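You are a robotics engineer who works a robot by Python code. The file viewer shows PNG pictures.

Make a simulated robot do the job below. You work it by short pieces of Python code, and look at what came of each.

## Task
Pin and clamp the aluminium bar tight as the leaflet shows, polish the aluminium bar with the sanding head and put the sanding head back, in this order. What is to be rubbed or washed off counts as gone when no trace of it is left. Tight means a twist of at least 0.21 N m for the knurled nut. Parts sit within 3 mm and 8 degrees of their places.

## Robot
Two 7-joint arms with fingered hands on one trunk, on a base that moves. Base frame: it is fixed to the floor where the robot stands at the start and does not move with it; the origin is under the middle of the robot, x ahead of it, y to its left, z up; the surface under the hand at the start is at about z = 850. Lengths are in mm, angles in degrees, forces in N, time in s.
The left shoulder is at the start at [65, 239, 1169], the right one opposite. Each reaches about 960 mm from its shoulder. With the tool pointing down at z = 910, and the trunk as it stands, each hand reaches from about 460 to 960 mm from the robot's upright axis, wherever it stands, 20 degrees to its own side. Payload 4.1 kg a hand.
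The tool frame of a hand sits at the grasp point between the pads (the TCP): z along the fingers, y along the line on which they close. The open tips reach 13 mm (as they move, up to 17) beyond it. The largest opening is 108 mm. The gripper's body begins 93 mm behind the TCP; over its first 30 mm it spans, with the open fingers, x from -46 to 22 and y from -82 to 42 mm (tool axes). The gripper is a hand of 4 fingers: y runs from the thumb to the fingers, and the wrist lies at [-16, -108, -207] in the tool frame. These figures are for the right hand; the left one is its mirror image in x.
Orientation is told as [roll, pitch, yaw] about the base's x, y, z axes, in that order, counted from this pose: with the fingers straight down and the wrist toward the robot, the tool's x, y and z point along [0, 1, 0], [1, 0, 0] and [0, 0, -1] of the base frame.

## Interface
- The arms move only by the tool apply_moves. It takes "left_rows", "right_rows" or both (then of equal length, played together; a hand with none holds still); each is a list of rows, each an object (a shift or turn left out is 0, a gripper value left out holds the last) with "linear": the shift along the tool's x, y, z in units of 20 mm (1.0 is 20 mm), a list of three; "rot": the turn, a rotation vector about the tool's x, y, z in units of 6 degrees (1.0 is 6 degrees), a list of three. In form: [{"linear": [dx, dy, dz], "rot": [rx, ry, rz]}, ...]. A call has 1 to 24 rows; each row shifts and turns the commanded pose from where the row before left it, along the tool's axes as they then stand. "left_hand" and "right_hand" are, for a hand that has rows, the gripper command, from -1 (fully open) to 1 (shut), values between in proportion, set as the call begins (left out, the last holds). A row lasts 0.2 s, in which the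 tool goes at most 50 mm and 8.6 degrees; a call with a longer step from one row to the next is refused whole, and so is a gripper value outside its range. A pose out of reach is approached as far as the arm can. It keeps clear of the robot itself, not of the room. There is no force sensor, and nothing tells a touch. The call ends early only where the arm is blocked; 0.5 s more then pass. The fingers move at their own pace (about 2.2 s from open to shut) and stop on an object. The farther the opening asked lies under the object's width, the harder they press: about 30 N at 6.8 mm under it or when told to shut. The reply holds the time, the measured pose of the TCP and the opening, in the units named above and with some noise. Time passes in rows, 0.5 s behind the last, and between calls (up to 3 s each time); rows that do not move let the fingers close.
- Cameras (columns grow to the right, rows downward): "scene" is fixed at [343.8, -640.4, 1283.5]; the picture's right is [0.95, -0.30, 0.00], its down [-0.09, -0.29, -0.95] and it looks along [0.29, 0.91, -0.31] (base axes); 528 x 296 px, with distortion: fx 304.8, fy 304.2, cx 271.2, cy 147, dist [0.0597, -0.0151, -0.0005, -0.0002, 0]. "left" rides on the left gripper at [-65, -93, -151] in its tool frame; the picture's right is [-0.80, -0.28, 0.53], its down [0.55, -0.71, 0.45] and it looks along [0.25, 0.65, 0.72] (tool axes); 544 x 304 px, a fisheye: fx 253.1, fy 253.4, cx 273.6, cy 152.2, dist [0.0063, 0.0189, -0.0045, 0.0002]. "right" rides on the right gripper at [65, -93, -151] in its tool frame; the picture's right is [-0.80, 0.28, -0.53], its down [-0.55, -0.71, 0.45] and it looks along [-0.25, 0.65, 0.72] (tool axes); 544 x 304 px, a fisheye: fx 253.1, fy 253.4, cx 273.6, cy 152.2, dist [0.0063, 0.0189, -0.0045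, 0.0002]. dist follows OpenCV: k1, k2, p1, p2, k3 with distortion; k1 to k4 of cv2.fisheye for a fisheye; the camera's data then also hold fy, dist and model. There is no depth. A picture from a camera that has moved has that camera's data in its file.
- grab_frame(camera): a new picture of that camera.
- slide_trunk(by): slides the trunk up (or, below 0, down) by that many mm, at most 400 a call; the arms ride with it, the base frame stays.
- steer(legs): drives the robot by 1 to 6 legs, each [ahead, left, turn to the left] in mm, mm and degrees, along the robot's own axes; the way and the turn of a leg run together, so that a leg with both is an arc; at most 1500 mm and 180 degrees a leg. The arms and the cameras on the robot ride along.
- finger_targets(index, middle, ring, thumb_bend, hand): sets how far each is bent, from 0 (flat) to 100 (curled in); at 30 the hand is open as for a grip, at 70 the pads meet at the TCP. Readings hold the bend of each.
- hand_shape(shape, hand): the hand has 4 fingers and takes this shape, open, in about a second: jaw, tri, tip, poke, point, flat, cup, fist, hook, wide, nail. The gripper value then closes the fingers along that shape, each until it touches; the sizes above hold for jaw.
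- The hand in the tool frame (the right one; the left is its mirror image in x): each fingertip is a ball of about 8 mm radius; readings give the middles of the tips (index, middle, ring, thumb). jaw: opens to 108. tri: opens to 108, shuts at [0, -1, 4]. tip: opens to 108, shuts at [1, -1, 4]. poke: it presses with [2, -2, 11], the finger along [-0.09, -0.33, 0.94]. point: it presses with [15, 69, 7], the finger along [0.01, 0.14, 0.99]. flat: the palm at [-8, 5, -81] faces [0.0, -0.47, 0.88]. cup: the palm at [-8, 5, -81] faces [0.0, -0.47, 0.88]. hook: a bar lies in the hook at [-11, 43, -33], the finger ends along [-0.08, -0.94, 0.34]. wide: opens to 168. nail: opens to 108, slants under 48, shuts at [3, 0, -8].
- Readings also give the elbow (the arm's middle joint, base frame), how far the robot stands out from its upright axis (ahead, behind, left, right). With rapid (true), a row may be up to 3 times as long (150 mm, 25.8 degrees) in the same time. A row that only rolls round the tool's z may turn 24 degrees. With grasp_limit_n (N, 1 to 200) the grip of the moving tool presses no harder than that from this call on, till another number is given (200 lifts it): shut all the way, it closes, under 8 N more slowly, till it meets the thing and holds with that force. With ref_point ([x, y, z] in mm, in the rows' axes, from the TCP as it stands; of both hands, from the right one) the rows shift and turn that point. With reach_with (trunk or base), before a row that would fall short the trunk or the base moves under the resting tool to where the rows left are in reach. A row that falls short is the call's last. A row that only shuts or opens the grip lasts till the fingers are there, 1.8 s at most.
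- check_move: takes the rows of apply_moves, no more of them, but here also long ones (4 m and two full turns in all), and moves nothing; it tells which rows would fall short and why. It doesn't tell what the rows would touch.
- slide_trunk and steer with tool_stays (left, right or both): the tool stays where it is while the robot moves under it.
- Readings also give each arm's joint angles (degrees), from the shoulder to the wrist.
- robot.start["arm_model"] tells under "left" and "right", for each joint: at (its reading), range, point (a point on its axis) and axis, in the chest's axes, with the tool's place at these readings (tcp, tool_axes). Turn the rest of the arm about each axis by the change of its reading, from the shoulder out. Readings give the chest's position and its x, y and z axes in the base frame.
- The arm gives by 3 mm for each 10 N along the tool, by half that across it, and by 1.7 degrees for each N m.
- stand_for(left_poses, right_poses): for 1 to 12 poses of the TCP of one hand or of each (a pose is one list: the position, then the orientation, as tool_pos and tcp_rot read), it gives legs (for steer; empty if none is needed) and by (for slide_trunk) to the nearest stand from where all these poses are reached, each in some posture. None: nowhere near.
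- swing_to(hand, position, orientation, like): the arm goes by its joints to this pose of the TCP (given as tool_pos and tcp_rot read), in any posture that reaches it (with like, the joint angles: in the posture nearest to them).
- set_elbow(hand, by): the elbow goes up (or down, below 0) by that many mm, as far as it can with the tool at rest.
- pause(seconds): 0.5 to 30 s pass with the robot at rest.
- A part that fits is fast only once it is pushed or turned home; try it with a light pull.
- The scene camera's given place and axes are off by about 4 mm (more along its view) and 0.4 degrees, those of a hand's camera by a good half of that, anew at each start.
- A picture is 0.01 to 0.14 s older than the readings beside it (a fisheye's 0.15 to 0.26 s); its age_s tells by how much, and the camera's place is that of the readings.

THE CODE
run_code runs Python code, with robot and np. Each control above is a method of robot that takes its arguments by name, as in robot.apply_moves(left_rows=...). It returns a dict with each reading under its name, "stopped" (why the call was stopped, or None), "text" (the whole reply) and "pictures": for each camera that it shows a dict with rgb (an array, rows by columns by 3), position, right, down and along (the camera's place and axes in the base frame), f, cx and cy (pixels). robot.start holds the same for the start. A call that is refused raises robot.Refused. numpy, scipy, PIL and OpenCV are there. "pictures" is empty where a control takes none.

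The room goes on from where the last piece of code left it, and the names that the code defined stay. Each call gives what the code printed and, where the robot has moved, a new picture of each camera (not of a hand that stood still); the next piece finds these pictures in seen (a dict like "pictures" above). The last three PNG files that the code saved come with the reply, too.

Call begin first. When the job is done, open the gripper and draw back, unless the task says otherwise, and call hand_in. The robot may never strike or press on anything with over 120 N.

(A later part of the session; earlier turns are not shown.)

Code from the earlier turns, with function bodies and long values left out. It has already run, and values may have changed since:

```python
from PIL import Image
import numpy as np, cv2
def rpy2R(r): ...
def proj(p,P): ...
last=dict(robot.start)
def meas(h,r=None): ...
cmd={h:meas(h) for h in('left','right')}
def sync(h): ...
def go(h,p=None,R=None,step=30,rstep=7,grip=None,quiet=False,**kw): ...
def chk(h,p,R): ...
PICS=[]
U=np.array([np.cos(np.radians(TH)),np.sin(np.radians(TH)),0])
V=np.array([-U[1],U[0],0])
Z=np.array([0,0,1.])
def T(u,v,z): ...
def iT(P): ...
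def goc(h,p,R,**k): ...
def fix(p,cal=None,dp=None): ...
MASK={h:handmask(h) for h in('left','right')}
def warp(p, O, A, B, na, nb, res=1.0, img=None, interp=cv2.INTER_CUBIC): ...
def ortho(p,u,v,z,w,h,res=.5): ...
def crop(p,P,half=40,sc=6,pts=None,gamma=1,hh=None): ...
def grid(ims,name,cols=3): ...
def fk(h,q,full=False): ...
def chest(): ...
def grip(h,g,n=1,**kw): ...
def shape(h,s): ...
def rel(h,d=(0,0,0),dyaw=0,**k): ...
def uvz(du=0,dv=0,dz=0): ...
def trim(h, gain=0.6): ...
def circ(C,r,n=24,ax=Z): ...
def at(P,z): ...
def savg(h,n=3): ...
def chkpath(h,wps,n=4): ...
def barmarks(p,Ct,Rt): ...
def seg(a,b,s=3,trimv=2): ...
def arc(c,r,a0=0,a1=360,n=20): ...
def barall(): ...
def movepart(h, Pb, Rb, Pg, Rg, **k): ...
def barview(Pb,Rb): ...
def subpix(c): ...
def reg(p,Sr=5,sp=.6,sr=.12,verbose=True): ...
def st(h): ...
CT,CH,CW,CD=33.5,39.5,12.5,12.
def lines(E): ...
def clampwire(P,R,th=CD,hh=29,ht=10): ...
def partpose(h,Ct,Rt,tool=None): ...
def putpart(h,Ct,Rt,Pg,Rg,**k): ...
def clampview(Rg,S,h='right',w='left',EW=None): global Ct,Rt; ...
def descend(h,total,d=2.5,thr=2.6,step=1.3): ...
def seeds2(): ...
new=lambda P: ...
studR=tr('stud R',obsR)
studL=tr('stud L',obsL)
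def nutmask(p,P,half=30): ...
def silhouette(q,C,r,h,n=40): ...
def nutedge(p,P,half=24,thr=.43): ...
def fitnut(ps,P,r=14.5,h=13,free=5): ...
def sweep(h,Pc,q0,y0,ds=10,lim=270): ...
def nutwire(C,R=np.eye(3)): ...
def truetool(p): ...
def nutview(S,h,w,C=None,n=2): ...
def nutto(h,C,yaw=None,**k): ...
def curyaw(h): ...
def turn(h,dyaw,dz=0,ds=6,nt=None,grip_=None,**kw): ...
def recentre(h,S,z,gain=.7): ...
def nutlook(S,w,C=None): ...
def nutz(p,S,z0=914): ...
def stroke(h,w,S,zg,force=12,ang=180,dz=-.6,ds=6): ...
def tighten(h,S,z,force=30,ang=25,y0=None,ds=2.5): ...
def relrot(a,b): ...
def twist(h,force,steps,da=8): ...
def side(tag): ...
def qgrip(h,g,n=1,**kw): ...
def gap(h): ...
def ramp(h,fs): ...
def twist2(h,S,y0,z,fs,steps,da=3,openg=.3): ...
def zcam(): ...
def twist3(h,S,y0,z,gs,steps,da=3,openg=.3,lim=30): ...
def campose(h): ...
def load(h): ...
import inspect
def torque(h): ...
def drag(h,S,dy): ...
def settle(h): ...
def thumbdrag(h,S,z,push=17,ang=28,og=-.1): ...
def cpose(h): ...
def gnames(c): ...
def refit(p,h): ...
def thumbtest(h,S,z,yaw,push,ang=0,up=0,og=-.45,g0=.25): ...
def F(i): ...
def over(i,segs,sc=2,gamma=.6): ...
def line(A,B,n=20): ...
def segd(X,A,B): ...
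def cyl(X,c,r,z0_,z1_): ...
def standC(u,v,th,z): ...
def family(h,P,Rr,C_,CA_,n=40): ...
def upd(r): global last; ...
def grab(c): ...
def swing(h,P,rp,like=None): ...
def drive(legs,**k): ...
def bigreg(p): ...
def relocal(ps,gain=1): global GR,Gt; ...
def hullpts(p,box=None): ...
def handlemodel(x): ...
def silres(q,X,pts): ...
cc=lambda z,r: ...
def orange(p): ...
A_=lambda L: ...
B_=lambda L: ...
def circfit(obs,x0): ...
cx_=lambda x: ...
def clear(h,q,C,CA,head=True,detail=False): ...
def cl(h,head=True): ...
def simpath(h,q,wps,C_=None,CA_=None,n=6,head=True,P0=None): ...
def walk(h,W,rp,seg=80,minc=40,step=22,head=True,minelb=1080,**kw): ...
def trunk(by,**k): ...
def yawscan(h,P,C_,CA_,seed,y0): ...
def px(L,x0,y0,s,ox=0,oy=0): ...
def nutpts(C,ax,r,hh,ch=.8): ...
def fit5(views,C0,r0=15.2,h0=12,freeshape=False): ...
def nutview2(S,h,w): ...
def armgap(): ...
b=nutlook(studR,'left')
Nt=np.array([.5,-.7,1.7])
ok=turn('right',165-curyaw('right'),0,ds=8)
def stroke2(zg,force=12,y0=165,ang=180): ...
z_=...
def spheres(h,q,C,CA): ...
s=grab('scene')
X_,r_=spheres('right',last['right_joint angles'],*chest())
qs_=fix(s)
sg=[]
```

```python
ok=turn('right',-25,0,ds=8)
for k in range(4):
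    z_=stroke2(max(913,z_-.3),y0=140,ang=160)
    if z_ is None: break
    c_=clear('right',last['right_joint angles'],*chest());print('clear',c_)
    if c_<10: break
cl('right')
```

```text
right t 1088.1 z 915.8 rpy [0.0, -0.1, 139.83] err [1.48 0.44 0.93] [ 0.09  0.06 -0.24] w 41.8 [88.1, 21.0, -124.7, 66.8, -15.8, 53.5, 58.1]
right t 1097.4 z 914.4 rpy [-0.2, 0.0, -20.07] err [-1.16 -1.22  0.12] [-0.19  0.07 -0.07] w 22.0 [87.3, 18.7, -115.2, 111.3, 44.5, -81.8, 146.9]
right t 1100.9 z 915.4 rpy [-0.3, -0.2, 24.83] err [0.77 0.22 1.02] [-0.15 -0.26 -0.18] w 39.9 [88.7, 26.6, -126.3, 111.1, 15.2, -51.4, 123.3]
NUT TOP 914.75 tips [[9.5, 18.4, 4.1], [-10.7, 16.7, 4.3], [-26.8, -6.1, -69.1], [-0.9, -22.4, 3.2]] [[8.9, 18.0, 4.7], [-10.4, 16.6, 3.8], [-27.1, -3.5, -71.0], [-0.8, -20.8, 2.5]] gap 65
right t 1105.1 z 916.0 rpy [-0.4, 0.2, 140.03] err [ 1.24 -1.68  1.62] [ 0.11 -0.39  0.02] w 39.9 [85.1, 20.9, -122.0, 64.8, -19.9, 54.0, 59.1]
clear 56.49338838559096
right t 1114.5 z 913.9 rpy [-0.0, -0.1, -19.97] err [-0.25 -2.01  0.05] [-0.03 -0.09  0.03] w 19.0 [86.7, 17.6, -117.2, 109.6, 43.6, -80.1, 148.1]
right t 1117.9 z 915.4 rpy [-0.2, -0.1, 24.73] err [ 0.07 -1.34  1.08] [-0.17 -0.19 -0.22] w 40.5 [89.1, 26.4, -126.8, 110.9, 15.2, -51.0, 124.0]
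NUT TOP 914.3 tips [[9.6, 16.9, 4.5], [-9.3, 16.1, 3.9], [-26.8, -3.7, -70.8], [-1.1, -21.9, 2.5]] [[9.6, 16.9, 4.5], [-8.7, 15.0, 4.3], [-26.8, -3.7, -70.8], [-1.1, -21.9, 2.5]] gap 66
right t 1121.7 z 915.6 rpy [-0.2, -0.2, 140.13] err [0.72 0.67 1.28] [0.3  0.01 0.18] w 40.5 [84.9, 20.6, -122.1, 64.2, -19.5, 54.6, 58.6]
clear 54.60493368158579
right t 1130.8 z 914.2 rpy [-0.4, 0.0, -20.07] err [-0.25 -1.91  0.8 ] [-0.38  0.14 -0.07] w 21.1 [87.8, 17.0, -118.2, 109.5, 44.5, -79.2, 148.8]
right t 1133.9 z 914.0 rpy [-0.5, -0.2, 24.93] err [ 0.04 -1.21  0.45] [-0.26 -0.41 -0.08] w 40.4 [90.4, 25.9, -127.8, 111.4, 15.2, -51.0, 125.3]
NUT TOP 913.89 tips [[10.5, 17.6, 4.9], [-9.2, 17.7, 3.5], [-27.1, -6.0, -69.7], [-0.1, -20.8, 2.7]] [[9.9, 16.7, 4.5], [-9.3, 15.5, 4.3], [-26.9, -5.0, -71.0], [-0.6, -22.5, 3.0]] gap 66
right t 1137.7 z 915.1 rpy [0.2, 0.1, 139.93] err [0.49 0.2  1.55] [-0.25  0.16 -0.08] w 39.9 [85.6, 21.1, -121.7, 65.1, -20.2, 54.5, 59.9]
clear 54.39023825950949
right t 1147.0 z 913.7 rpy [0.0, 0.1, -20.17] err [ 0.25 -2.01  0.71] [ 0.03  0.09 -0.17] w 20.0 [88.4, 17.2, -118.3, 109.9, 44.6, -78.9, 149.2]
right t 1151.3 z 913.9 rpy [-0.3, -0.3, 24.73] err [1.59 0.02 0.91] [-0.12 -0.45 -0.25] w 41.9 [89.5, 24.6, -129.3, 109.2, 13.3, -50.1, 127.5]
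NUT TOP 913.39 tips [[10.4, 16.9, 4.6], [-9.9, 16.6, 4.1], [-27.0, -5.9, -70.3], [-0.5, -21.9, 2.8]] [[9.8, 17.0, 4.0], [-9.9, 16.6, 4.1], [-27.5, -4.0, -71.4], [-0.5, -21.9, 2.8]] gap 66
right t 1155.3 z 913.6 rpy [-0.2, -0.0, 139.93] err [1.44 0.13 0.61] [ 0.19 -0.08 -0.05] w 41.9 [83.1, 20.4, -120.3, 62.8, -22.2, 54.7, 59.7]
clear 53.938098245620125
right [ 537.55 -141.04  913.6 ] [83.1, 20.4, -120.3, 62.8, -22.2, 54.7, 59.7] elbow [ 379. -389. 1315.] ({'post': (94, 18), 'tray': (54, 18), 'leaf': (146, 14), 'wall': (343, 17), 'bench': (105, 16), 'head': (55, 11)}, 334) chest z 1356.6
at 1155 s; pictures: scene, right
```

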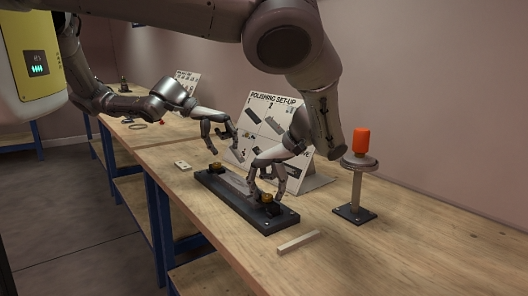

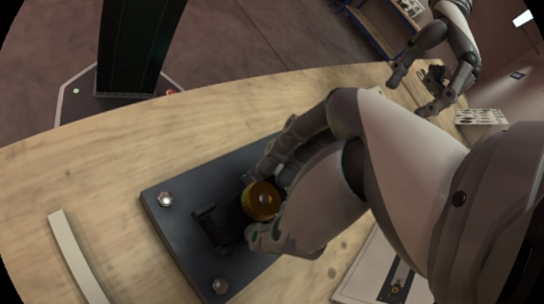

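```python
zs_=[z_]
for k in range(5):
    z_=stroke2(913,y0=140,ang=160)
    if z_ is None: break
    zs_.append(z_)
    if clear('right',last['right_joint angles'],*chest())<10: break
print(zs_);cl('right');cl('left')
```

```text
right t 1165.8 z 911.3 rpy [0.2, -0.1, -20.17] err [ 0.25 -2.41 -1.1 ] [ 0.15 -0.16 -0.17] w 22.6 [86.8, 16.9, -118.4, 108.8, 43.3, -79.0, 149.1]
right t 1169.1 z 912.4 rpy [-0.2, -0.3, 24.83] err [ 1.93 -1.13 -0.33] [-0.12 -0.35 -0.12] w 41.0 [89.5, 25.4, -128.5, 109.9, 13.9, -50.3, 126.4]
NUT TOP 912.88 tips [[10.2, 18.0, 4.2], [-9.1, 16.7, 4.1], [-27.2, -6.3, -68.8], [-1.1, -21.1, 3.0]] [[10.1, 17.0, 4.9], [-8.9, 15.8, 3.9], [-27.4, -3.7, -70.4], [-0.9, -22.4, 2.6]] gap 67
right t 1173.7 z 913.7 rpy [0.0, 0.2, 140.03] err [ 1.78 -0.72  0.97] [-0.1  -0.21  0.08] w 41.0 [83.6, 20.7, -120.0, 63.2, -22.7, 55.4, 60.5]
right t 1182.7 z 912.8 rpy [0.1, -0.1, -20.07] err [ 0.15 -2.11  0.4 ] [ 0.06 -0.13 -0.07] w 24.6 [85.4, 17.5, -116.8, 109.0, 42.6, -80.7, 147.7]
right t 1186.0 z 913.0 rpy [-0.5, 0.1, 24.73] err [-0.73 -1.43  0.45] [-0.51 -0.09 -0.25] w 40.7 [88.0, 26.1, -126.5, 110.3, 15.2, -51.6, 123.4]
NUT TOP 912.59 tips [[8.7, 18.1, 4.2], [-9.7, 18.0, 3.4], [-26.8, -7.4, -67.9], [-0.4, -22.0, 3.0]] [[9.4, 18.0, 4.1], [-10.3, 17.2, 2.8], [-26.7, -4.7, -70.2], [-1.1, -21.8, 2.0]] gap 66
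right t 1189.8 z 913.9 rpy [-0.2, -0.1, 139.93] err [ 1.23 -1.32  1.35] [ 0.2  -0.08 -0.05] w 40.9 [84.8, 20.4, -122.5, 64.2, -19.0, 54.0, 58.4]
STOPPED: stopped in row 11 (right hand): the arm was blocked; the commanded pose is now the measured one
right t 1195.0 z 913.8 rpy [-3.2, -0.3, 100.13] err [ 11.71 -11.74   1.4 ] [ -2.73  -2.77 120.08] w 0.3 [83.0, 31.4, -121.1, 82.7, -16.5, 19.5, 82.4]
time_s: 1195.0
left_tool_pos: [475.4, 236.1, 989.2]
left_tcp_rot: [-9.8, -15.3, -8.6]
left_gripper_width: 45.1
left_shape: tip
left_bend: [53.0, 93.0, 95.0, 53.0]
left_fingertips: [[0.3, 29.6, 3.9], [9.2, -3.7, -50.8], [27.3, -7.8, -60.1], [3.3, -30.9, 2.7]]
left_joint angles: [-4.7, 53.9, -34.9, 138.6, 2.0, -54.8, 59.5]
left_elbow: [86.1, 542.4, 1108.1]
right_tool_pos: [565.3, 21.3, 913.8]
right_tcp_rot: [-3.2, -0.3, 99.8]
right_gripper_width: 0.3
right_shape: tri
right_bend: [49.0, 73.0, 100.0, 68.0]
right_fingertips: [[23.7, 26.2, 8.6], [-10.4, -1.5, -1.5], [-27.1, -4.1, -71.3], [1.1, -7.1, 1.9]]
right_joint angles: [83.0, 31.4, -121.1, 82.7, -16.5, 19.5, 82.4]
right_elbow: [471.1, -321.3, 1327.8]
right joints allow a turn about the tool's z of: [170.0, -240.0]
trunk travel left (down, up): [-857.0, 83.0]
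robot x, y, heading: [11.1, 3.1, -0.8]
stands out: [626.0, 289.0, 618.0, 399.0]
chest position: [7.4, 2.3, 1349.0]
chest axes: [[0.9999, -0.0129, 0.0022], [0.0129, 0.9999, 0.0001], [-0.0022, -0.0001, 1.0]]
stopped in row 11 (right hand): the arm was blocked; the commanded pose is now the measured one
[np.float64(913.39), np.float64(912.88), np.float64(912.59)]
right [ 541.3 -158.3  910.1] [83.0, 31.4, -121.6, 83.2, -16.3, 18.1, 83.3] elbow [ 350. -453. 1330.] ({'post': (151, 14), 'tray': (111, 14), 'leaf': (141, 16), 'wall': (416, 16), 'bench': (101, 16), 'head': (129, 17)}, 265) chest z 1349.7
left [525.32  74.08 988.9 ] [-4.7, 54.0, -34.9, 138.6, 2.0, -54.8, 59.6] elbow [ 252.  486. 1108.] ({'post': (362, 16), 'tray': (322, 16), 'leaf': (171, 16), 'wall': (430, 16), 'bench': (178, 16), 'head': (345, 16)}, 844) chest z 1349.7
at 1198 s; pictures: scene, right, left
```

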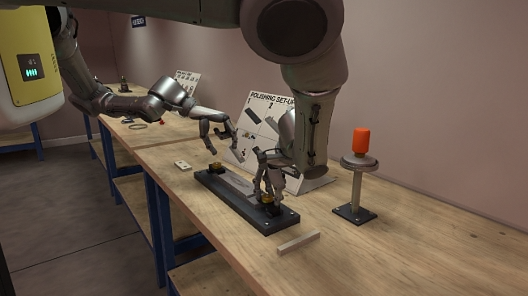

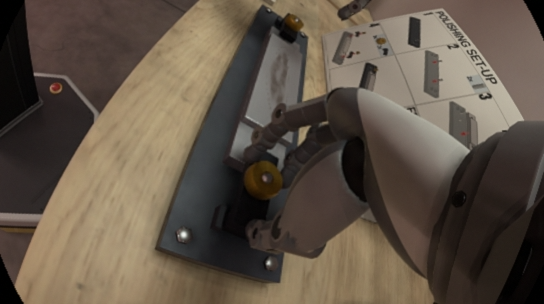

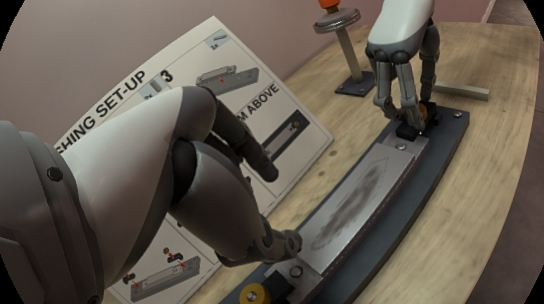

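```python
a=reg(savg('right',3),Sr=8,sp=2,sr=.5);b=reg(savg('left',3));P_,R_=truetool(a)
tp=P_+np.array(last['right_fingertips'])@R_.T;print(last['right_fingertips'],last['right_bend'],last['right_tcp_rot']);print(iT(tp-at(studR,0)),iT(P_))
grid([crop(a,at(studR,905),60,8,tp,gamma=.55),crop(b,at(studR,905),40,12,tp,gamma=.55)],'a.png',2)
```

```text
reg 301 47 dp [-0.55 -0.14 -0.96  0.03 -0.19 -0.13] med px 0.084
reg 302 44 dp [ 0.2  -0.02  0.6  -0.01 -0.04  0.07] med px 0.075
[[24.8, 29.8, 4.2], [-9.7, 28.1, 4.4], [-27.2, -7.1, -59.9], [-2.2, -27.7, 2.8]] [50.0, 55.0, 95.0, 55.0] [-2.9, -0.1, 98.73]
[[-13.51  16.28 904.34]
 [ 20.11   8.55 906.06]
 [ 27.61 -28.57 971.22]
 [  2.85 -45.05 907.22]] [ 541.38 -158.61  909.9 ]
at 1199 s; pictures: scene, a.png
```

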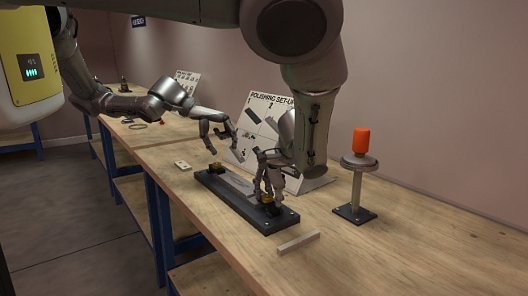

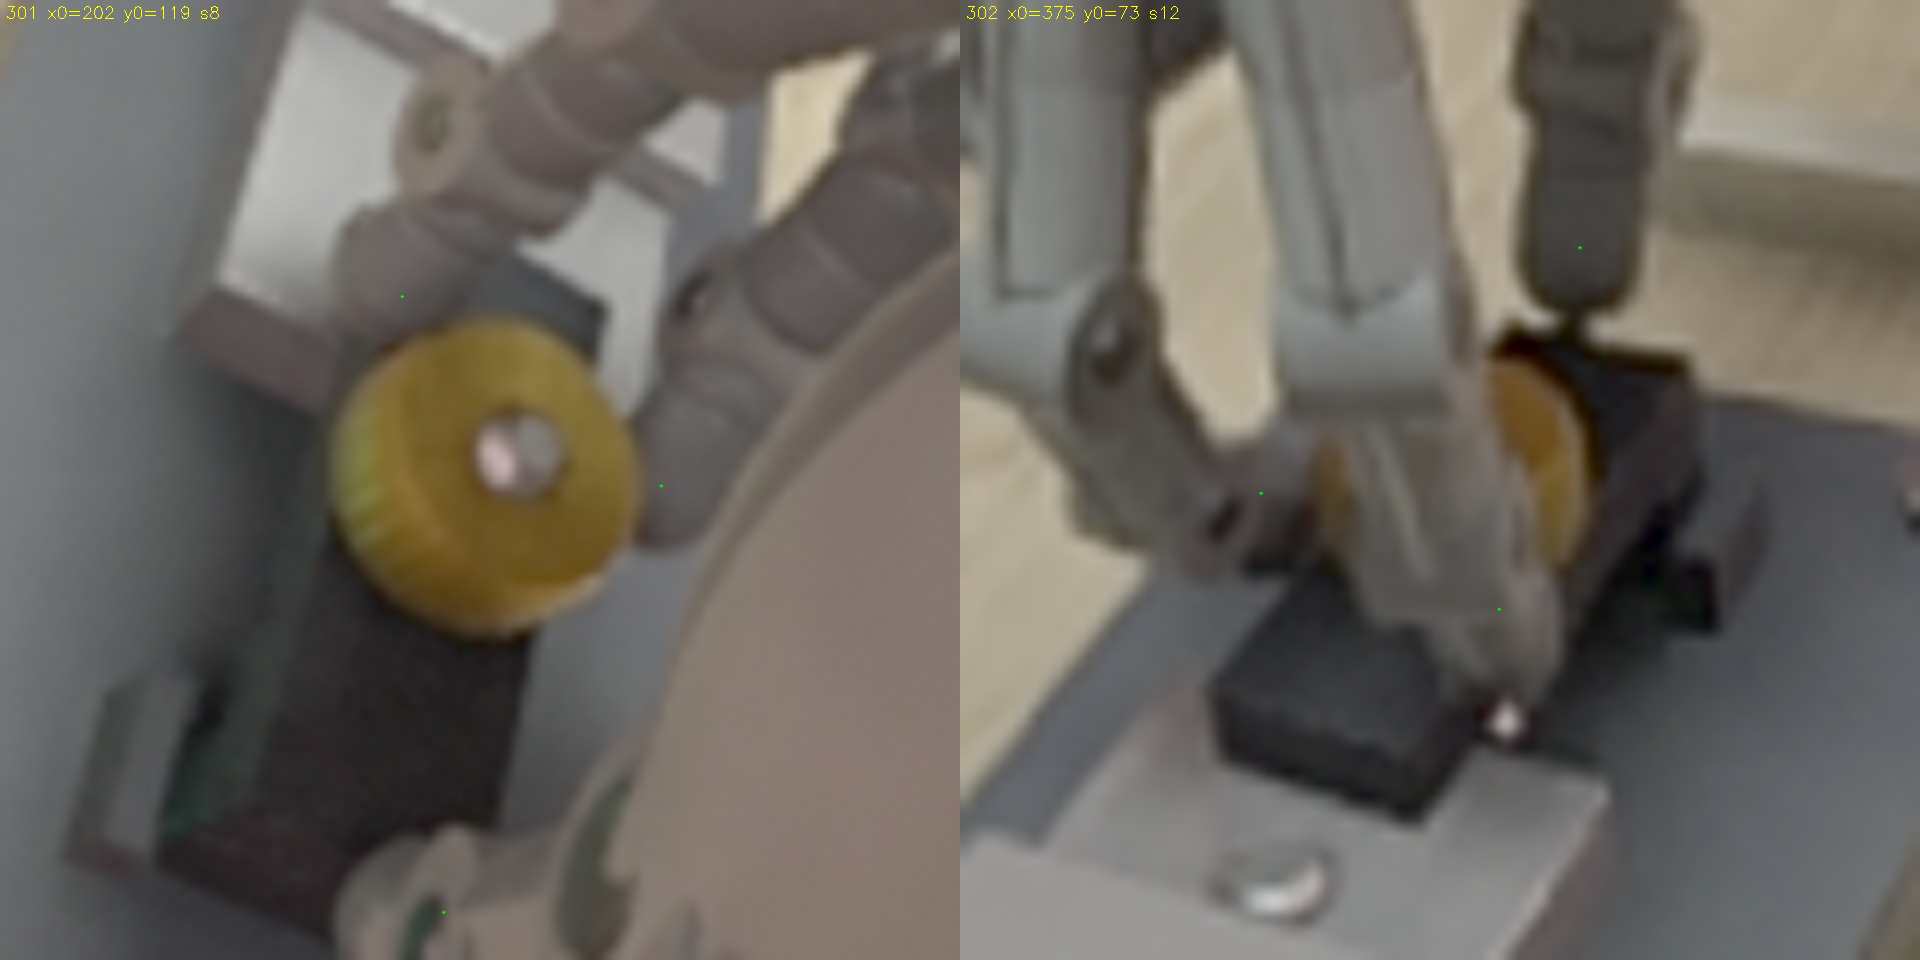

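```python
sync('right')
go('right',cmd['right'][0]+uvz(-3,13,7),[0,0,99],step=4,grip=.1)
print(last['right_fingertips'])
sync('right');go('right',at(studR,945),[0,0,99],step=8);print(last['right_fingertips']);cl('right')
sync('left')
a=reg(savg('right',3));b=reg(savg('left',3));print(nutz(b,studR))
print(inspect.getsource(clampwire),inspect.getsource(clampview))
grid([crop(a,at(studR,905),60,8,None,gamma=.55),crop(b,at(studR,905),40,12,None,gamma=.55)],'a.png',2)
```

```text
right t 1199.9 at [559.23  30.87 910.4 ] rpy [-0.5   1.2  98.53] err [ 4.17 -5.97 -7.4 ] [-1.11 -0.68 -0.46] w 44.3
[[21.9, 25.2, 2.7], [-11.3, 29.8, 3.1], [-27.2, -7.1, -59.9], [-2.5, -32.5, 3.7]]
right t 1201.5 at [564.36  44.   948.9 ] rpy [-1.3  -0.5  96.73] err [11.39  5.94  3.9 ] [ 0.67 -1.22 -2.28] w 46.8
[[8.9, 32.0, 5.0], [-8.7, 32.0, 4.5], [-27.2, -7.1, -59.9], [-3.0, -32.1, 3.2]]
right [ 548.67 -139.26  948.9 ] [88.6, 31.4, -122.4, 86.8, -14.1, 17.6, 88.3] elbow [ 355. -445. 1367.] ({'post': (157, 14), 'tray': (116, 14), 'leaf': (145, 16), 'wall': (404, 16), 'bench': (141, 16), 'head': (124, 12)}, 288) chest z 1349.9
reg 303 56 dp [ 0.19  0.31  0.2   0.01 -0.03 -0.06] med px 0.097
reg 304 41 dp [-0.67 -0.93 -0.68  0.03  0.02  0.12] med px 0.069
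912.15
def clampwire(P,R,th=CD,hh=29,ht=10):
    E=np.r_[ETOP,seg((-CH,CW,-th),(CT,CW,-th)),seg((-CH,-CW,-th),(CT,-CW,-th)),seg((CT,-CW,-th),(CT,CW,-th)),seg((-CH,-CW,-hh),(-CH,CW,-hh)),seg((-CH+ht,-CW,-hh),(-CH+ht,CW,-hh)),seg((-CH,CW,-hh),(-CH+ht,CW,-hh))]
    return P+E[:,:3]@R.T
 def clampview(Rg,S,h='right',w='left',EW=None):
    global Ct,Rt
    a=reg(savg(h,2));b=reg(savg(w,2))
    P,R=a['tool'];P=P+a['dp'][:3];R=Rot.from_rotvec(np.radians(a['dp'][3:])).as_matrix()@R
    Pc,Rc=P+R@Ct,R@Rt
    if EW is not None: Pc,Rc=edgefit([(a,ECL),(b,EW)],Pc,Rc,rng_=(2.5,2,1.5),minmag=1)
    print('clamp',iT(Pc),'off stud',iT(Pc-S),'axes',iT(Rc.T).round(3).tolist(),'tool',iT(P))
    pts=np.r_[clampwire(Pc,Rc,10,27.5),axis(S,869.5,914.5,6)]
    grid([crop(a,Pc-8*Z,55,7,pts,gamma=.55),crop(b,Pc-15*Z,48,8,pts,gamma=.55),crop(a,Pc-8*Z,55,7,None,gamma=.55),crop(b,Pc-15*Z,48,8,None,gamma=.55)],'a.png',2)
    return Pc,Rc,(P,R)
at 1202 s; pictures: scene, right, a.png
```

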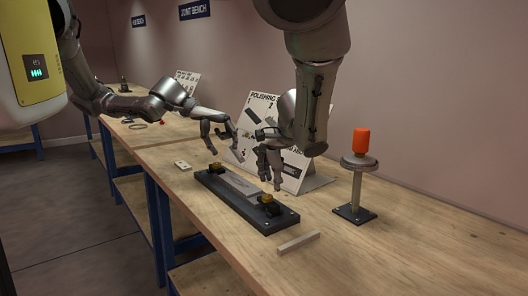

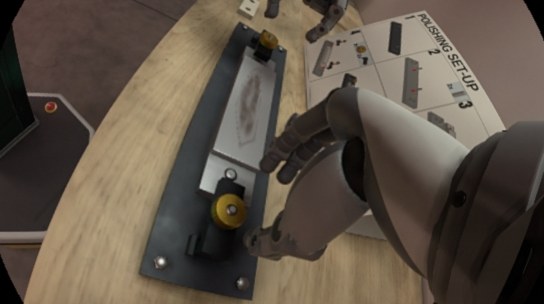

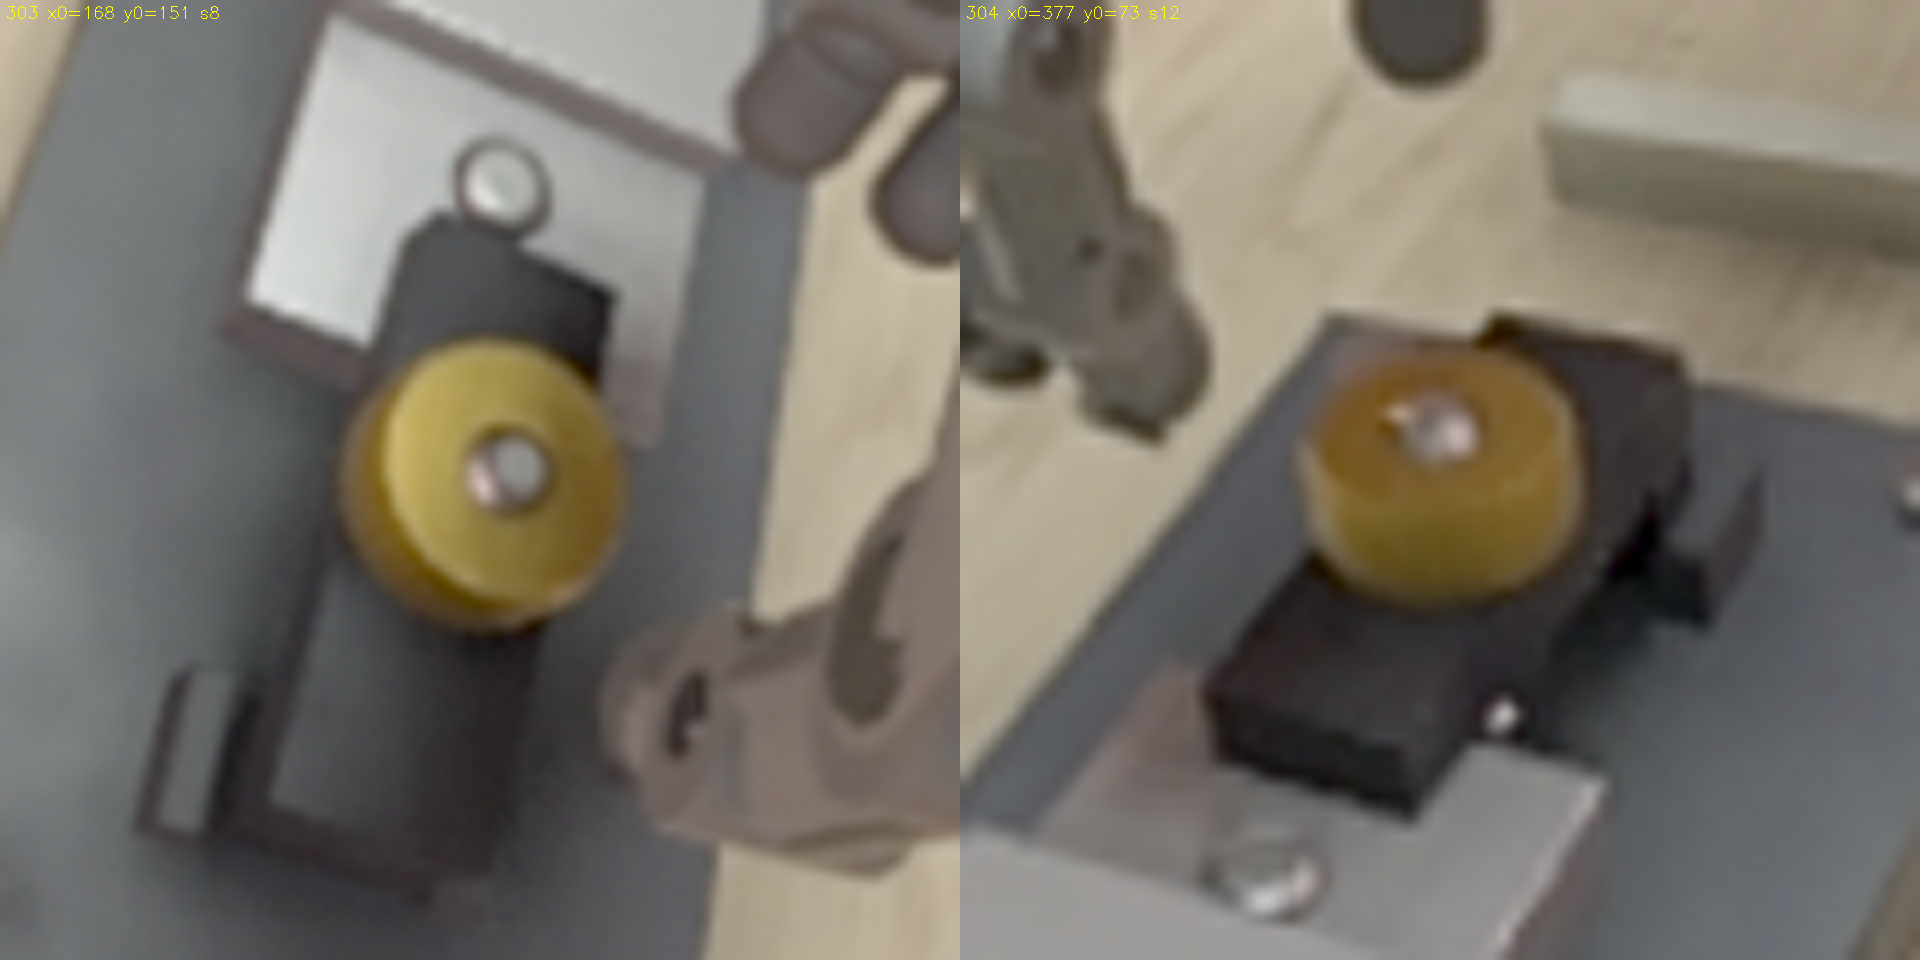

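```python
print(CH,CT,CW,CD)
def clampfit(ps,S,sgn):
    Rc=np.c_[V*sgn,-U*sgn,Z];P=at(S,899.)
    E=np.r_[seg((-CH,CW,0),(-17,CW,0)),seg((17,CW,0),(CT,CW,0)),seg((-CH,-CW,0),(-17,-CW,0)),seg((17,-CW,0),(CT,-CW,0)),seg((CT,-CW,0),(CT,CW,0)),seg((-CH,-CW,0),(-CH,CW,0))]
    out=[]
    for p in ps:
        im=ortho(fix(p),iT(S)[0],iT(S)[1],899,120,70,.125);im=(255*(im/255.)**.5).astype(np.uint8)
        for x in iT(P+E[::2,:3]@Rc.T)-iT(P): cv2.circle(im,(int(480-x[1]*8),int(280-x[0]*8)),1,(0,255,0),-1)
        out.append(im)
    return out
grid(clampfit([a,b],studR,1),'a.png',2)
```

```text
39.5 33.5 12.5 12.0
at 1202 s; pictures: a.png
```

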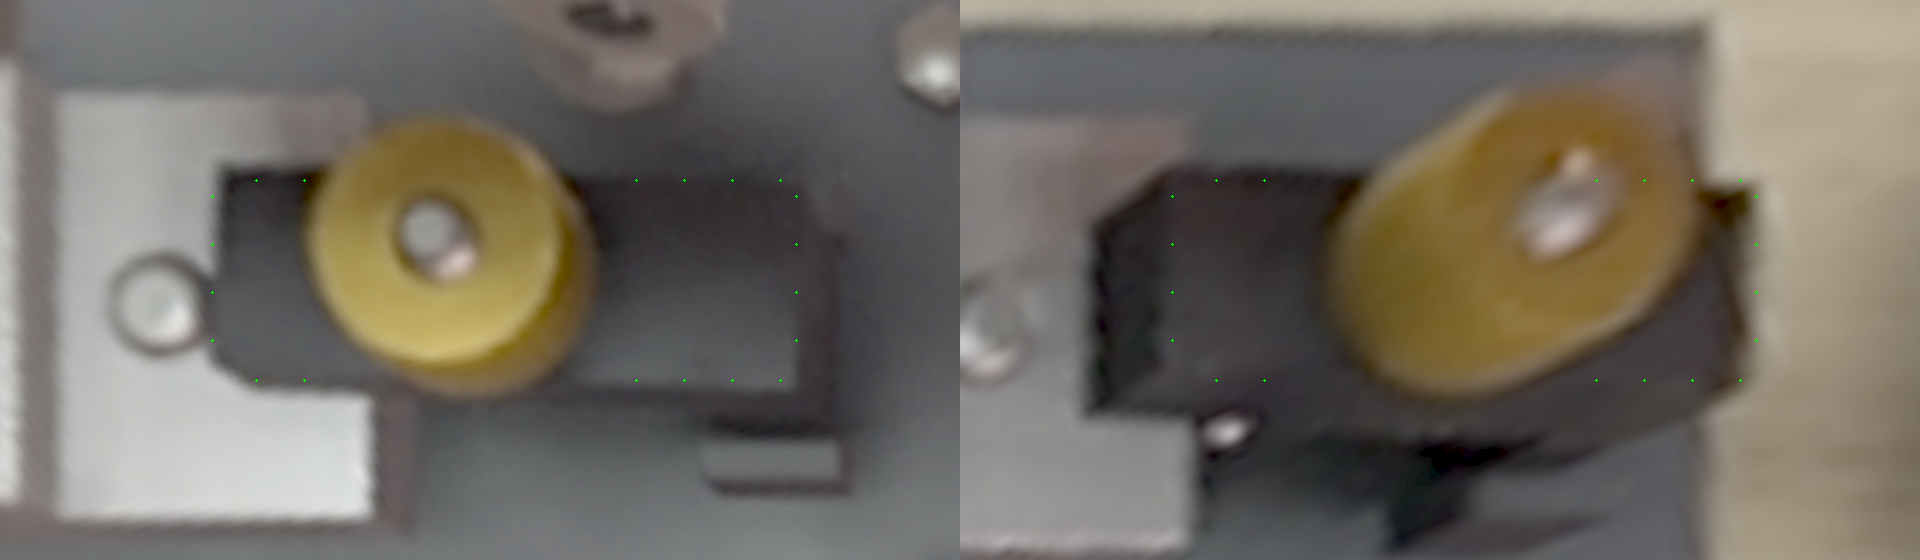

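```python
sync('right');go('right',at(studR,960),[0,0,97],step=8,quiet=True)
shape('right','tip');qgrip('right',.25,grasp_limit_n=200)
go('right',at(studR,960),[0,0,47],rstep=4);cl('right')
upd(robot.set_elbow(hand='right',by=-90));cl('right')
cmd['right']=cpose('right');go('right',at(studR,925),[0,0,47],step=6)
cmd['right']=cpose('right');go('right',at(studR,912.5),[0,0,47],step=4)
print(cpose('right')[0]-at(studR,0),last['right_fingertips'])
```

```text
right tip w 99.0 [[0.1, 61.0, 2.1], [-9.5, -4.6, -47.5], [-27.2, -7.1, -59.9], [-7.2, -61.4, 1.2]]
right t 1209.4 at [554.69  37.95 960.5 ] rpy [ 0.4  -0.1  46.93] err [ 1.72 -0.11  0.5 ] [ 0.35  0.22 -0.07] w 41.9
right [ 537.58 -141.89  960.5 ] [97.2, 30.9, -130.9, 110.3, 4.4, -29.6, 117.7] elbow [ 360. -426. 1411.] ({'post': (165, 16), 'tray': (125, 16), 'leaf': (155, 16), 'wall': (405, 16), 'bench': (150, 16), 'head': (150, 16)}, 316) chest z 1341.7
right [ 538.05 -142.05  961.6 ] [81.1, 37.4, -110.2, 114.4, 22.5, -40.9, 84.4] elbow [ 323. -484. 1323.] ({'post': (167, 16), 'tray': (126, 16), 'leaf': (156, 16), 'wall': (407, 16), 'bench': (151, 16), 'head': (151, 16)}, 232) chest z 1341.7
right t 1212.7 at [553.2   37.44 925.4 ] rpy [ 0.2   0.   47.13] err [ 0.23 -0.62  0.4 ] [0.14 0.15 0.13] w 41.9
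right t 1214.3 at [551.5   36.53 912.4 ] rpy [-0.2  -0.3  46.93] err [-1.47 -1.53 -0.1 ] [ 0.08 -0.35 -0.07] w 41.9
[ -0.81  -0.57 912.84] [[0.1, 27.8, 4.0], [-9.1, -4.3, -50.4], [-26.8, -9.0, -60.2], [-1.9, -28.1, 3.5]]
at 1215 s; pictures: scene, right
```

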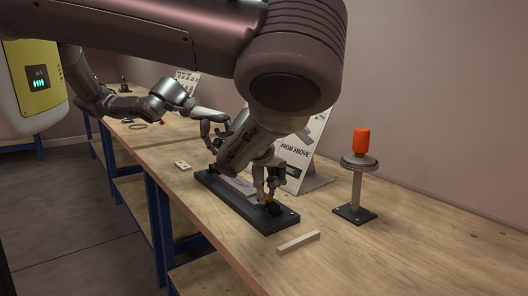

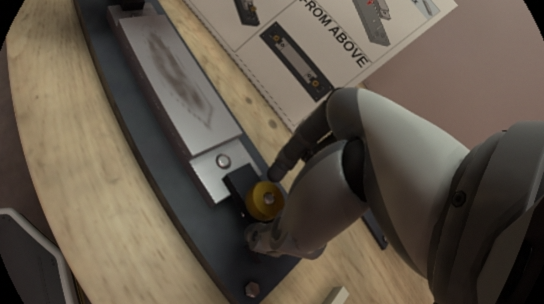

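```python
for k in range(4):
    thumbtest('right',studR,912.6,48,12,ang=44)
    print('   top',nutz(nutlook(studR,'left'),studR),last['right_joint angles'])
```

```text
push 12 ang 44 up 0 stopped None thumb r 21.0 z 909.7 [ -1.9 -29.2   3.6] rot [-0.21  0.19 -0.31]
    cam [3.21 1.08 2.12] normal 22.5 twist 0.044 up N 7.0
    read [4.29 1.52 1.  ] normal 30.2 twist 0.067 up N 3.3
   top 912.37 [70.8, 27.0, -102.3, 110.4, 24.8, -77.5, 113.0]
push 12 ang 44 up 0 stopped None thumb r 21.0 z 909.7 [ -1.4 -28.6   4. ] rot [ 0.11 -0.02  0.02]
    cam [4.34 0.25 1.18] normal 29.1 twist -0.004 up N 3.9
    read [4.3  1.13 0.5 ] normal 29.2 twist 0.085 up N 1.6
   top 912.19 [71.6, 27.0, -103.0, 110.4, 25.0, -76.5, 113.7]
push 12 ang 44 up 0 stopped None thumb r 21.1 z 910.3 [ -2.6 -28.7   3.2] rot [-0.05  0.04 -0.14]
    cam [3.97 0.42 1.6 ] normal 26.6 twist -0.03 up N 5.3
    read [ 4.5  -1.07  2.  ] normal 28.4 twist -0.187 up N 6.6
   top 912.19 [71.1, 27.2, -102.7, 110.6, 24.5, -77.1, 113.8]
push 12 ang 44 up 0 stopped None thumb r 20.9 z 911.6 [ -2.9 -28.8   3. ] rot [ 0.1  -0.06 -0.17]
    cam [3.77 0.82 1.02] normal 25.9 twist -0.01 up N 3.4
    read [5.2  0.83 1.4 ] normal 35.2 twist -0.044 up N 4.6
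   top 911.87 [72.1, 27.1, -103.8, 110.5, 24.9, -76.3, 114.4]
at 1267 s; pictures: scene, right
```

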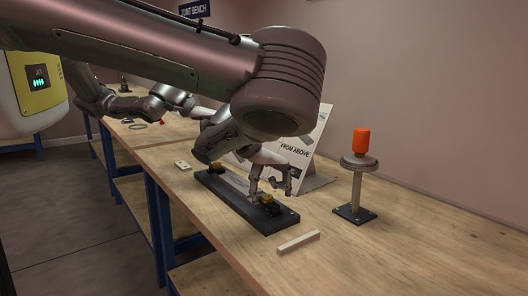

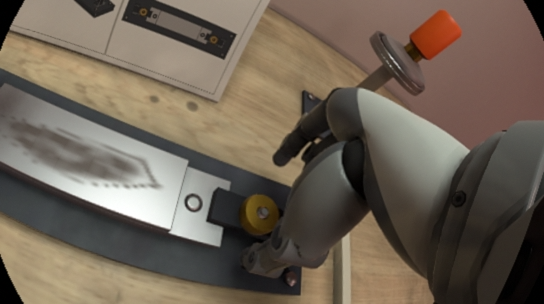

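```python
for k in range(4):
    thumbtest('right',studR,911.2,48,12,ang=44)
    print('   top',nutz(nutlook(studR,'left'),studR))
```

```text
push 12 ang 44 up 0 stopped None thumb r 21.0 z 909.7 [ -1.5 -29.3   3. ] rot [-0.17 -0.3  -0.46]
    cam [2.63 2.27 0.81] normal 20.8 twist 0.157 up N 2.7
    read [2.98 2.42 0.  ] normal 23.3 twist 0.163 up N 0.0
   top 911.94
push 12 ang 44 up 0 stopped None thumb r 21.3 z 909.5 [ -1.5 -29.3   3.1] rot [ 0.32  0.03 -0.15]
    cam [3.14 3.01 1.13] normal 25.1 twist 0.221 up N 3.7
    read [2.47 4.71 1.2 ] normal 23.4 twist 0.403 up N 4.0
   top 911.76
push 12 ang 44 up 0 stopped None thumb r 21.3 z 909.7 [ -1.5 -29.3   2.3] rot [ 0.04  0.23 -0.26]
    cam [3.54 2.88 1.98] normal 27.8 twist 0.192 up N 6.5
    read [3.68 2.42 1.2 ] normal 27.9 twist 0.143 up N 4.0
   top 911.84
push 12 ang 44 up 0 stopped None thumb r 20.6 z 911.1 [ -2.  -29.1   2.6] rot [ 0.23 -0.05 -0.23]
    cam [2.98 2.94 0.86] normal 24.8 twist 0.196 up N 2.8
    read [1.29 2.71 1.  ] normal 13.5 twist 0.223 up N 3.3
   top 911.86
at 1321 s; pictures: scene
```

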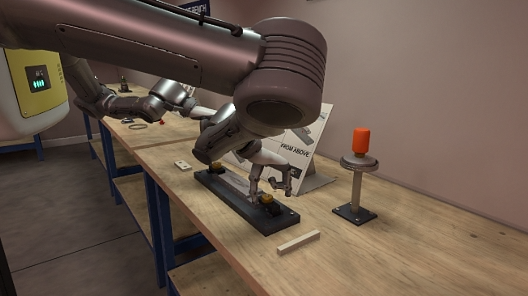

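```python
for k,(pu,an) in enumerate([(16,36),(16.5,42),(17,40)]):
    thumbtest('right',studR,910.8,47,pu,ang=an)
print('   top',nutz(nutlook(studR,'left'),studR))
```

```text
push 16 ang 36 up 0 stopped None thumb r 21.3 z 909.2 [ -1.9 -30.1   2.2] rot [ 0.29 -0.21 -0.43]
    cam [4.42 7.33 1.57] normal 51.9 twist 0.366 up N 5.2
    read [2.66 6.32 0.6 ] normal 38.3 twist 0.38 up N 2.0
push 16.5 ang 42 up 0 stopped None thumb r 20.2 z 909.7 [ -1.8 -30.3   2.4] rot [ 0.26 -0.33 -0.78]
    cam [4.88 7.3  1.89] normal 52.8 twist 0.387 up N 6.2
    read [4.96 8.33 2.5 ] normal 56.8 twist 0.473 up N 8.2
push 17 ang 40 up 0 stopped None thumb r 20.7 z 908.9 [ -3.7 -30.8   3. ] rot [ 0.06 -0.14 -0.8 ]
    cam [3.7  7.15 1.46] normal 48.0 twist 0.37 up N 4.8
    read [3.67 6.03 1.2 ] normal 43.5 twist 0.28 up N 4.0
   top 912.06
at 1361 s; pictures: scene, right
```

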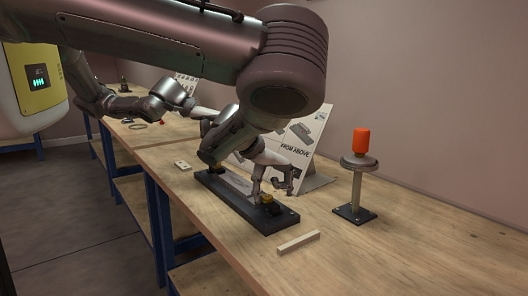

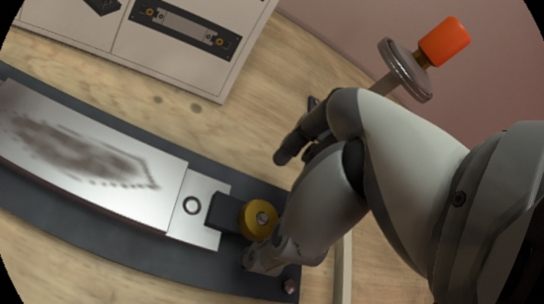

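```python
cmd['right']=cpose('right');rel('right',(0,0,60),step=12)
ok=walk('right',T(520,-200,1010),[0,0,10],step=15,grip=.25)
sync('left');ok=ok and walk('left',at(studL,960),[0,0,47],step=12,minelb=950,grip=.1)
cmd['left']=cpose('left');go('left',at(studL,925),[0,0,47],step=6)
cmd['left']=cpose('left');go('left',at(studL,912),[0,0,47],step=4)
for an in (36,40): thumbtest('left',studL,912,47,17,ang=an)
```

```text
right t 1362.9 at [570.19  38.84 970.8 ] rpy [0.3  0.2  6.83] err [ 0.16 -2.   -2.34] [ 0.67 -0.71  0.27] w 79.2
HALT 129.1541206698384 5.058292945103407
right [ 518.99 -202.63 1005.8 ] [82.4, 42.4, -106.1, 127.1, 27.7, -71.4, 112.0] elbow [ 305. -507. 1336.] ({'post': (170, 16), 'tray': (129, 16), 'leaf': (224, 16), 'wall': (430, 16), 'bench': (198, 16), 'head': (139, 16)}, 207) chest z 1336.3
left t 1368.8 at [460.32 312.41 925.3 ] rpy [-0.2   0.1  46.93] err [ 0.63 -0.47  0.3 ] [-0.21 -0.08 -0.07] w 45.1
left t 1370.6 at [459.92 311.41 912.1 ] rpy [-0.1   0.   46.93] err [ 0.23 -1.47  0.1 ] [-0.07 -0.07 -0.07] w 45.1
push 17 ang 36 up 0 stopped None thumb r 20.6 z 906.7 [  2.5 -30.    2.8] rot [ 0.32 -0.65 -0.35]
    cam [ 6.16  5.97 -0.26] normal 50.8 twist 0.406 up N -0.9
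    read [ 6.66  6.14 -0.6 ] normal 54.3 twist 0.408 up N -2.0
push 17 ang 40 up 0 stopped None thumb r 19.8 z 907.4 [  3.7 -30.1   2.7] rot [-0.03 -0.19 -0.51]
    cam [6.9  4.09 0.92] normal 48.7 twist 0.342 up N 3.0
    read [6.17 4.24 0.2 ] normal 43.9 twist 0.364 up N 0.7
at 1395 s; pictures: scene, right, left
```

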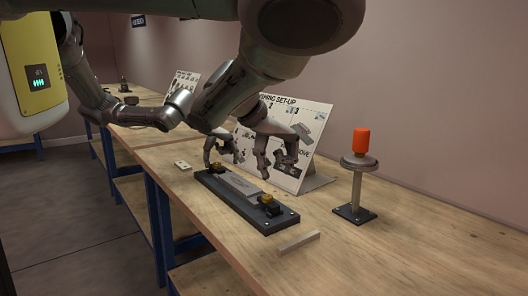

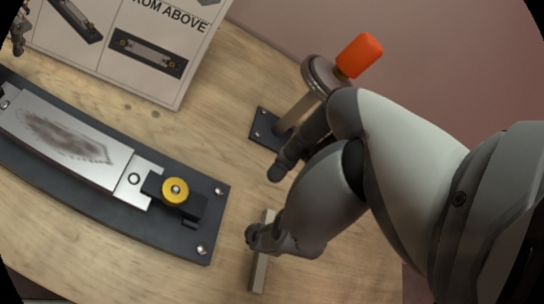

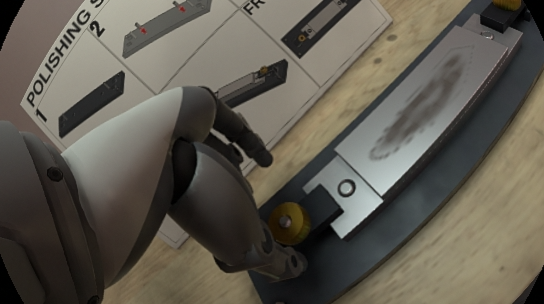

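```python
cmd['left']=cpose('left');rel('left',(0,0,62),step=12,grip=.25)
sync('right');sync('left')
go('right',T(530,-260,1010),[0,0,10],step=15)
go('left',T(530,60,980),[0,0,10],step=15);cl('left')
ref1=reg(savg('left',4));ref2=reg(savg('right',4))
def barortho(p,res=.125,w=230,hh=80,gam=.7):
    im=ortho(fix(p),536,4,896.5,w,hh,res);return (255*(np.clip(im,0,255)/255.)**gam).astype(np.uint8)
grid([barortho(ref1,.2,380,110),barortho(ref2,.2,380,110)],'a.png',1)
```

```text
left t 1397.0 at [477.5  315.61 972.  ] rpy [ 0.1  -0.2   7.13] err [ 0.19  0.13 -1.31] [-0.06  0.19 -0.01] w 39.8
right t 1398.3 at [ 586.86  -77.17 1010.7 ] rpy [-0.1  -0.3  10.13] err [ 1.48 -0.82  0.7 ] [-0.05 -0.31  0.13] w 41.2
left t 1400.1 at [483.72 225.24 982.  ] rpy [ 0.1  -0.5   9.83] err [ 0.94 -1.52  2.  ] [ 0.18 -0.48 -0.17] w 39.8
left [530.4   58.26 982.  ] [13.1, 41.6, -42.3, 140.6, 5.3, -101.2, 67.5] elbow [ 337.  389. 1048.] ({'post': (329, 16), 'tray': (289, 16), 'leaf': (158, 16), 'wall': (416, 16), 'bench': (118, 4), 'head': (312, 16)}, 770) chest z 1332.5
reg 373 45 dp [-0.3   0.13 -0.3   0.01 -0.07  0.02] med px 0.065
reg 374 33 dp [-0.08  0.31  0.1   0.07  0.03  0.16] med px 0.126
at 1401 s; pictures: scene, right, left, a.png
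```

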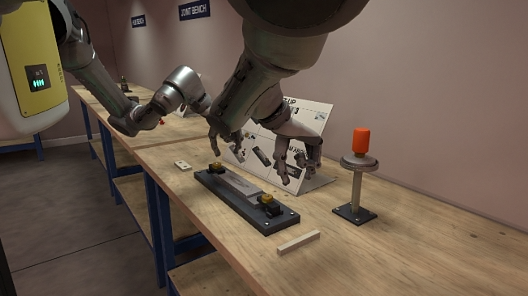

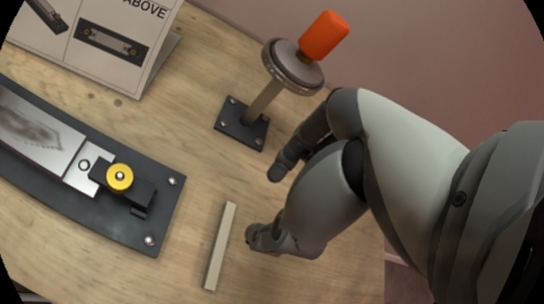

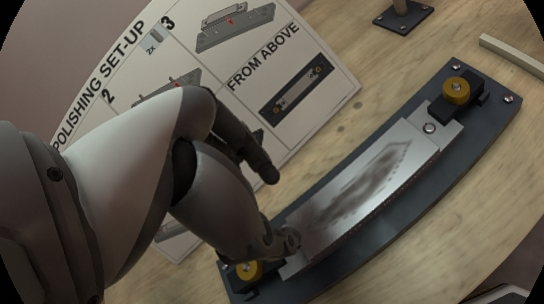

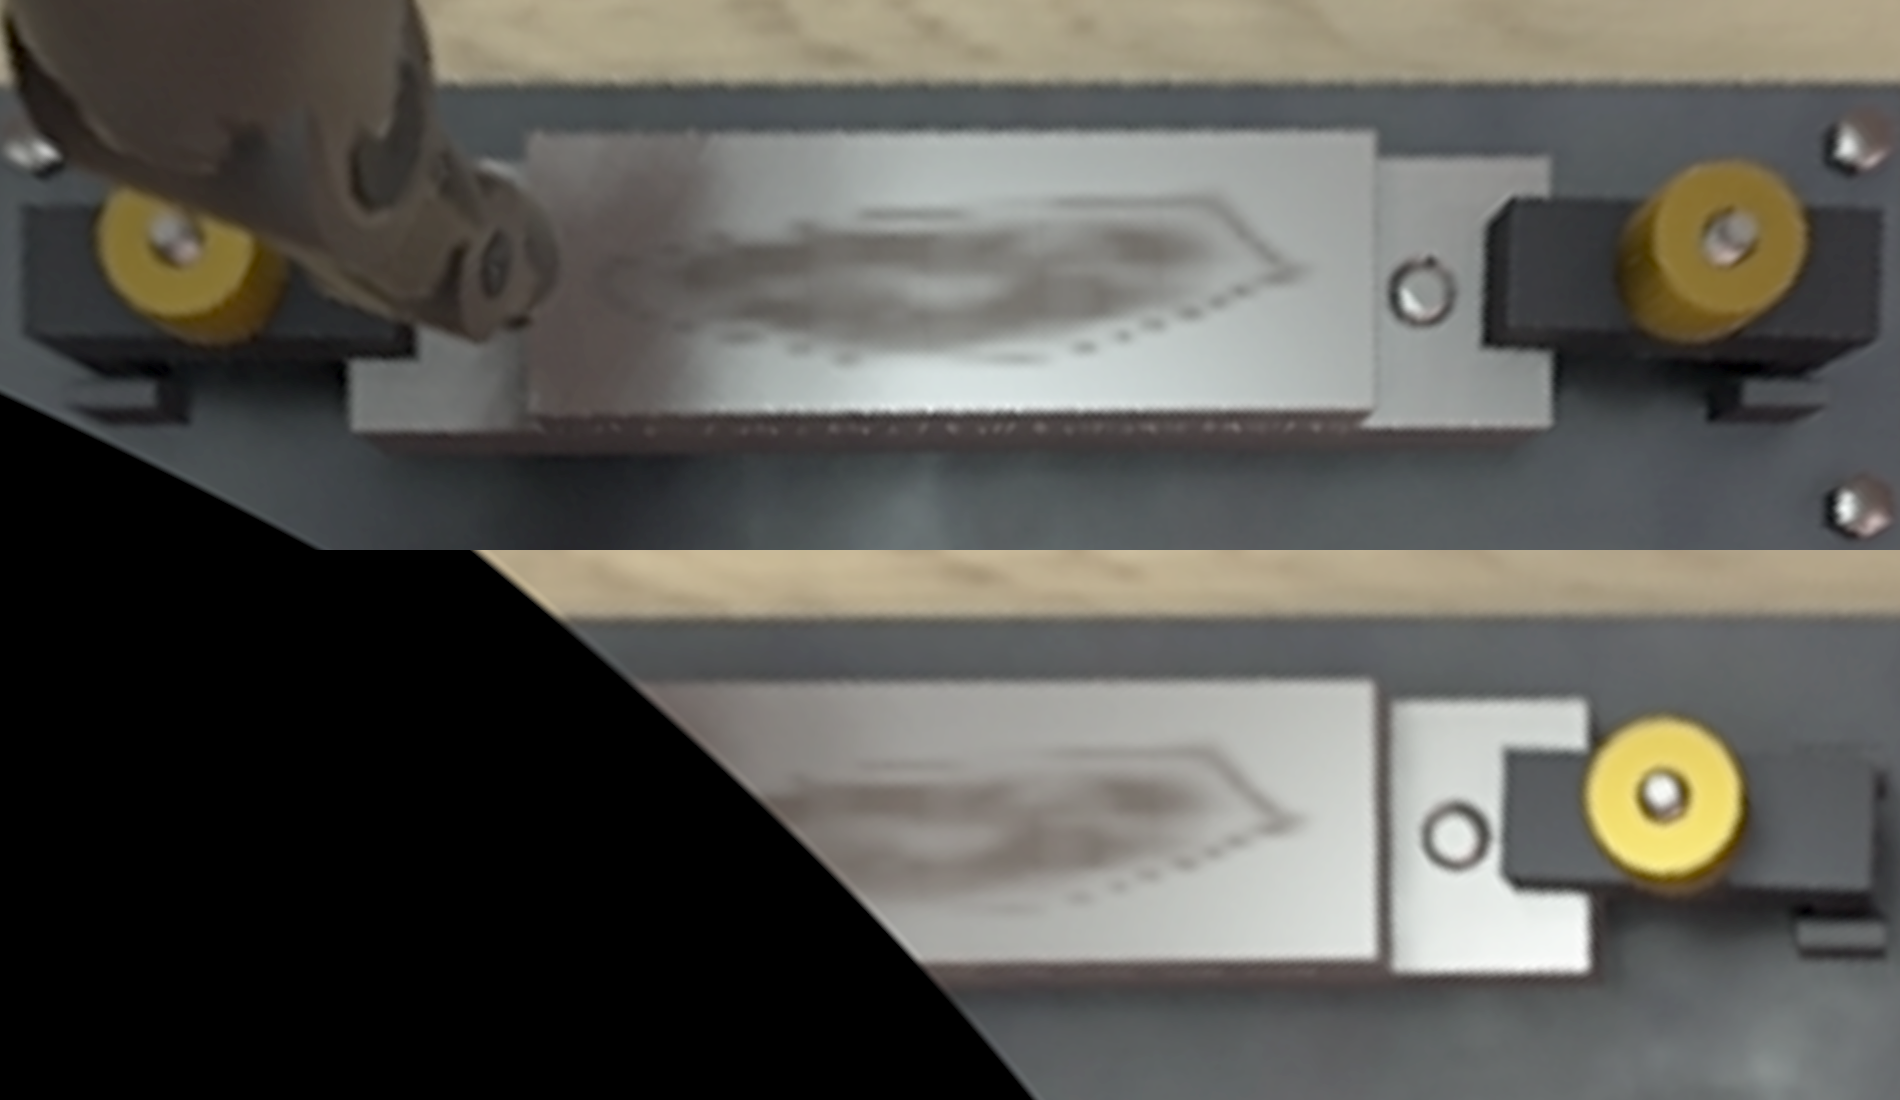

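```python
Lc=T(727.7,116,986);La=(T(658+14,-96,850)-T(644,317,850));La/=np.linalg.norm(La);Lb=T(658,110,850)-T(797.5,121,1122);Lb-=La*(Lb@La);Lb/=np.linalg.norm(Lb)
best=[]
for p_ in PICS[:120]:
    if p_['cam']=='scene': continue
    q_=fix(p_);G=np.array([Lc+La*i+Lb*j for i in(-190,-60,60,190) for j in(-100,0,140)]);uv=proj(q_,G);d=G-q_['position']
    ok=(d@q_['along']>0)&(uv[:,0]>0)&(uv[:,0]<544)&(uv[:,1]>0)&(uv[:,1]<304)
    hm=MASK[p_['cam']] if isinstance(MASK,dict) else None
    free=ok&((uv[:,0]<255)|(uv[:,1]<85) if p_['cam']=='right' else (uv[:,0]>290)|(uv[:,1]<85))
    best.append((int(free.sum()),-int(np.linalg.norm(d,axis=1).mean()),p_['id']))
best.sort(reverse=True);print(best[:6])
grid([warp(F(i),Lc,La,Lb,900,660,.48) for i in (best[0][2],best[1][2],277,ref1['id'])],'a.png',2)
```

```text
[(11, -627, 17), (9, -455, 0), (8, -433, 22), (8, -467, 98), (8, -467, 96), (8, -467, 94)]
at 1401 s; pictures: a.png
```

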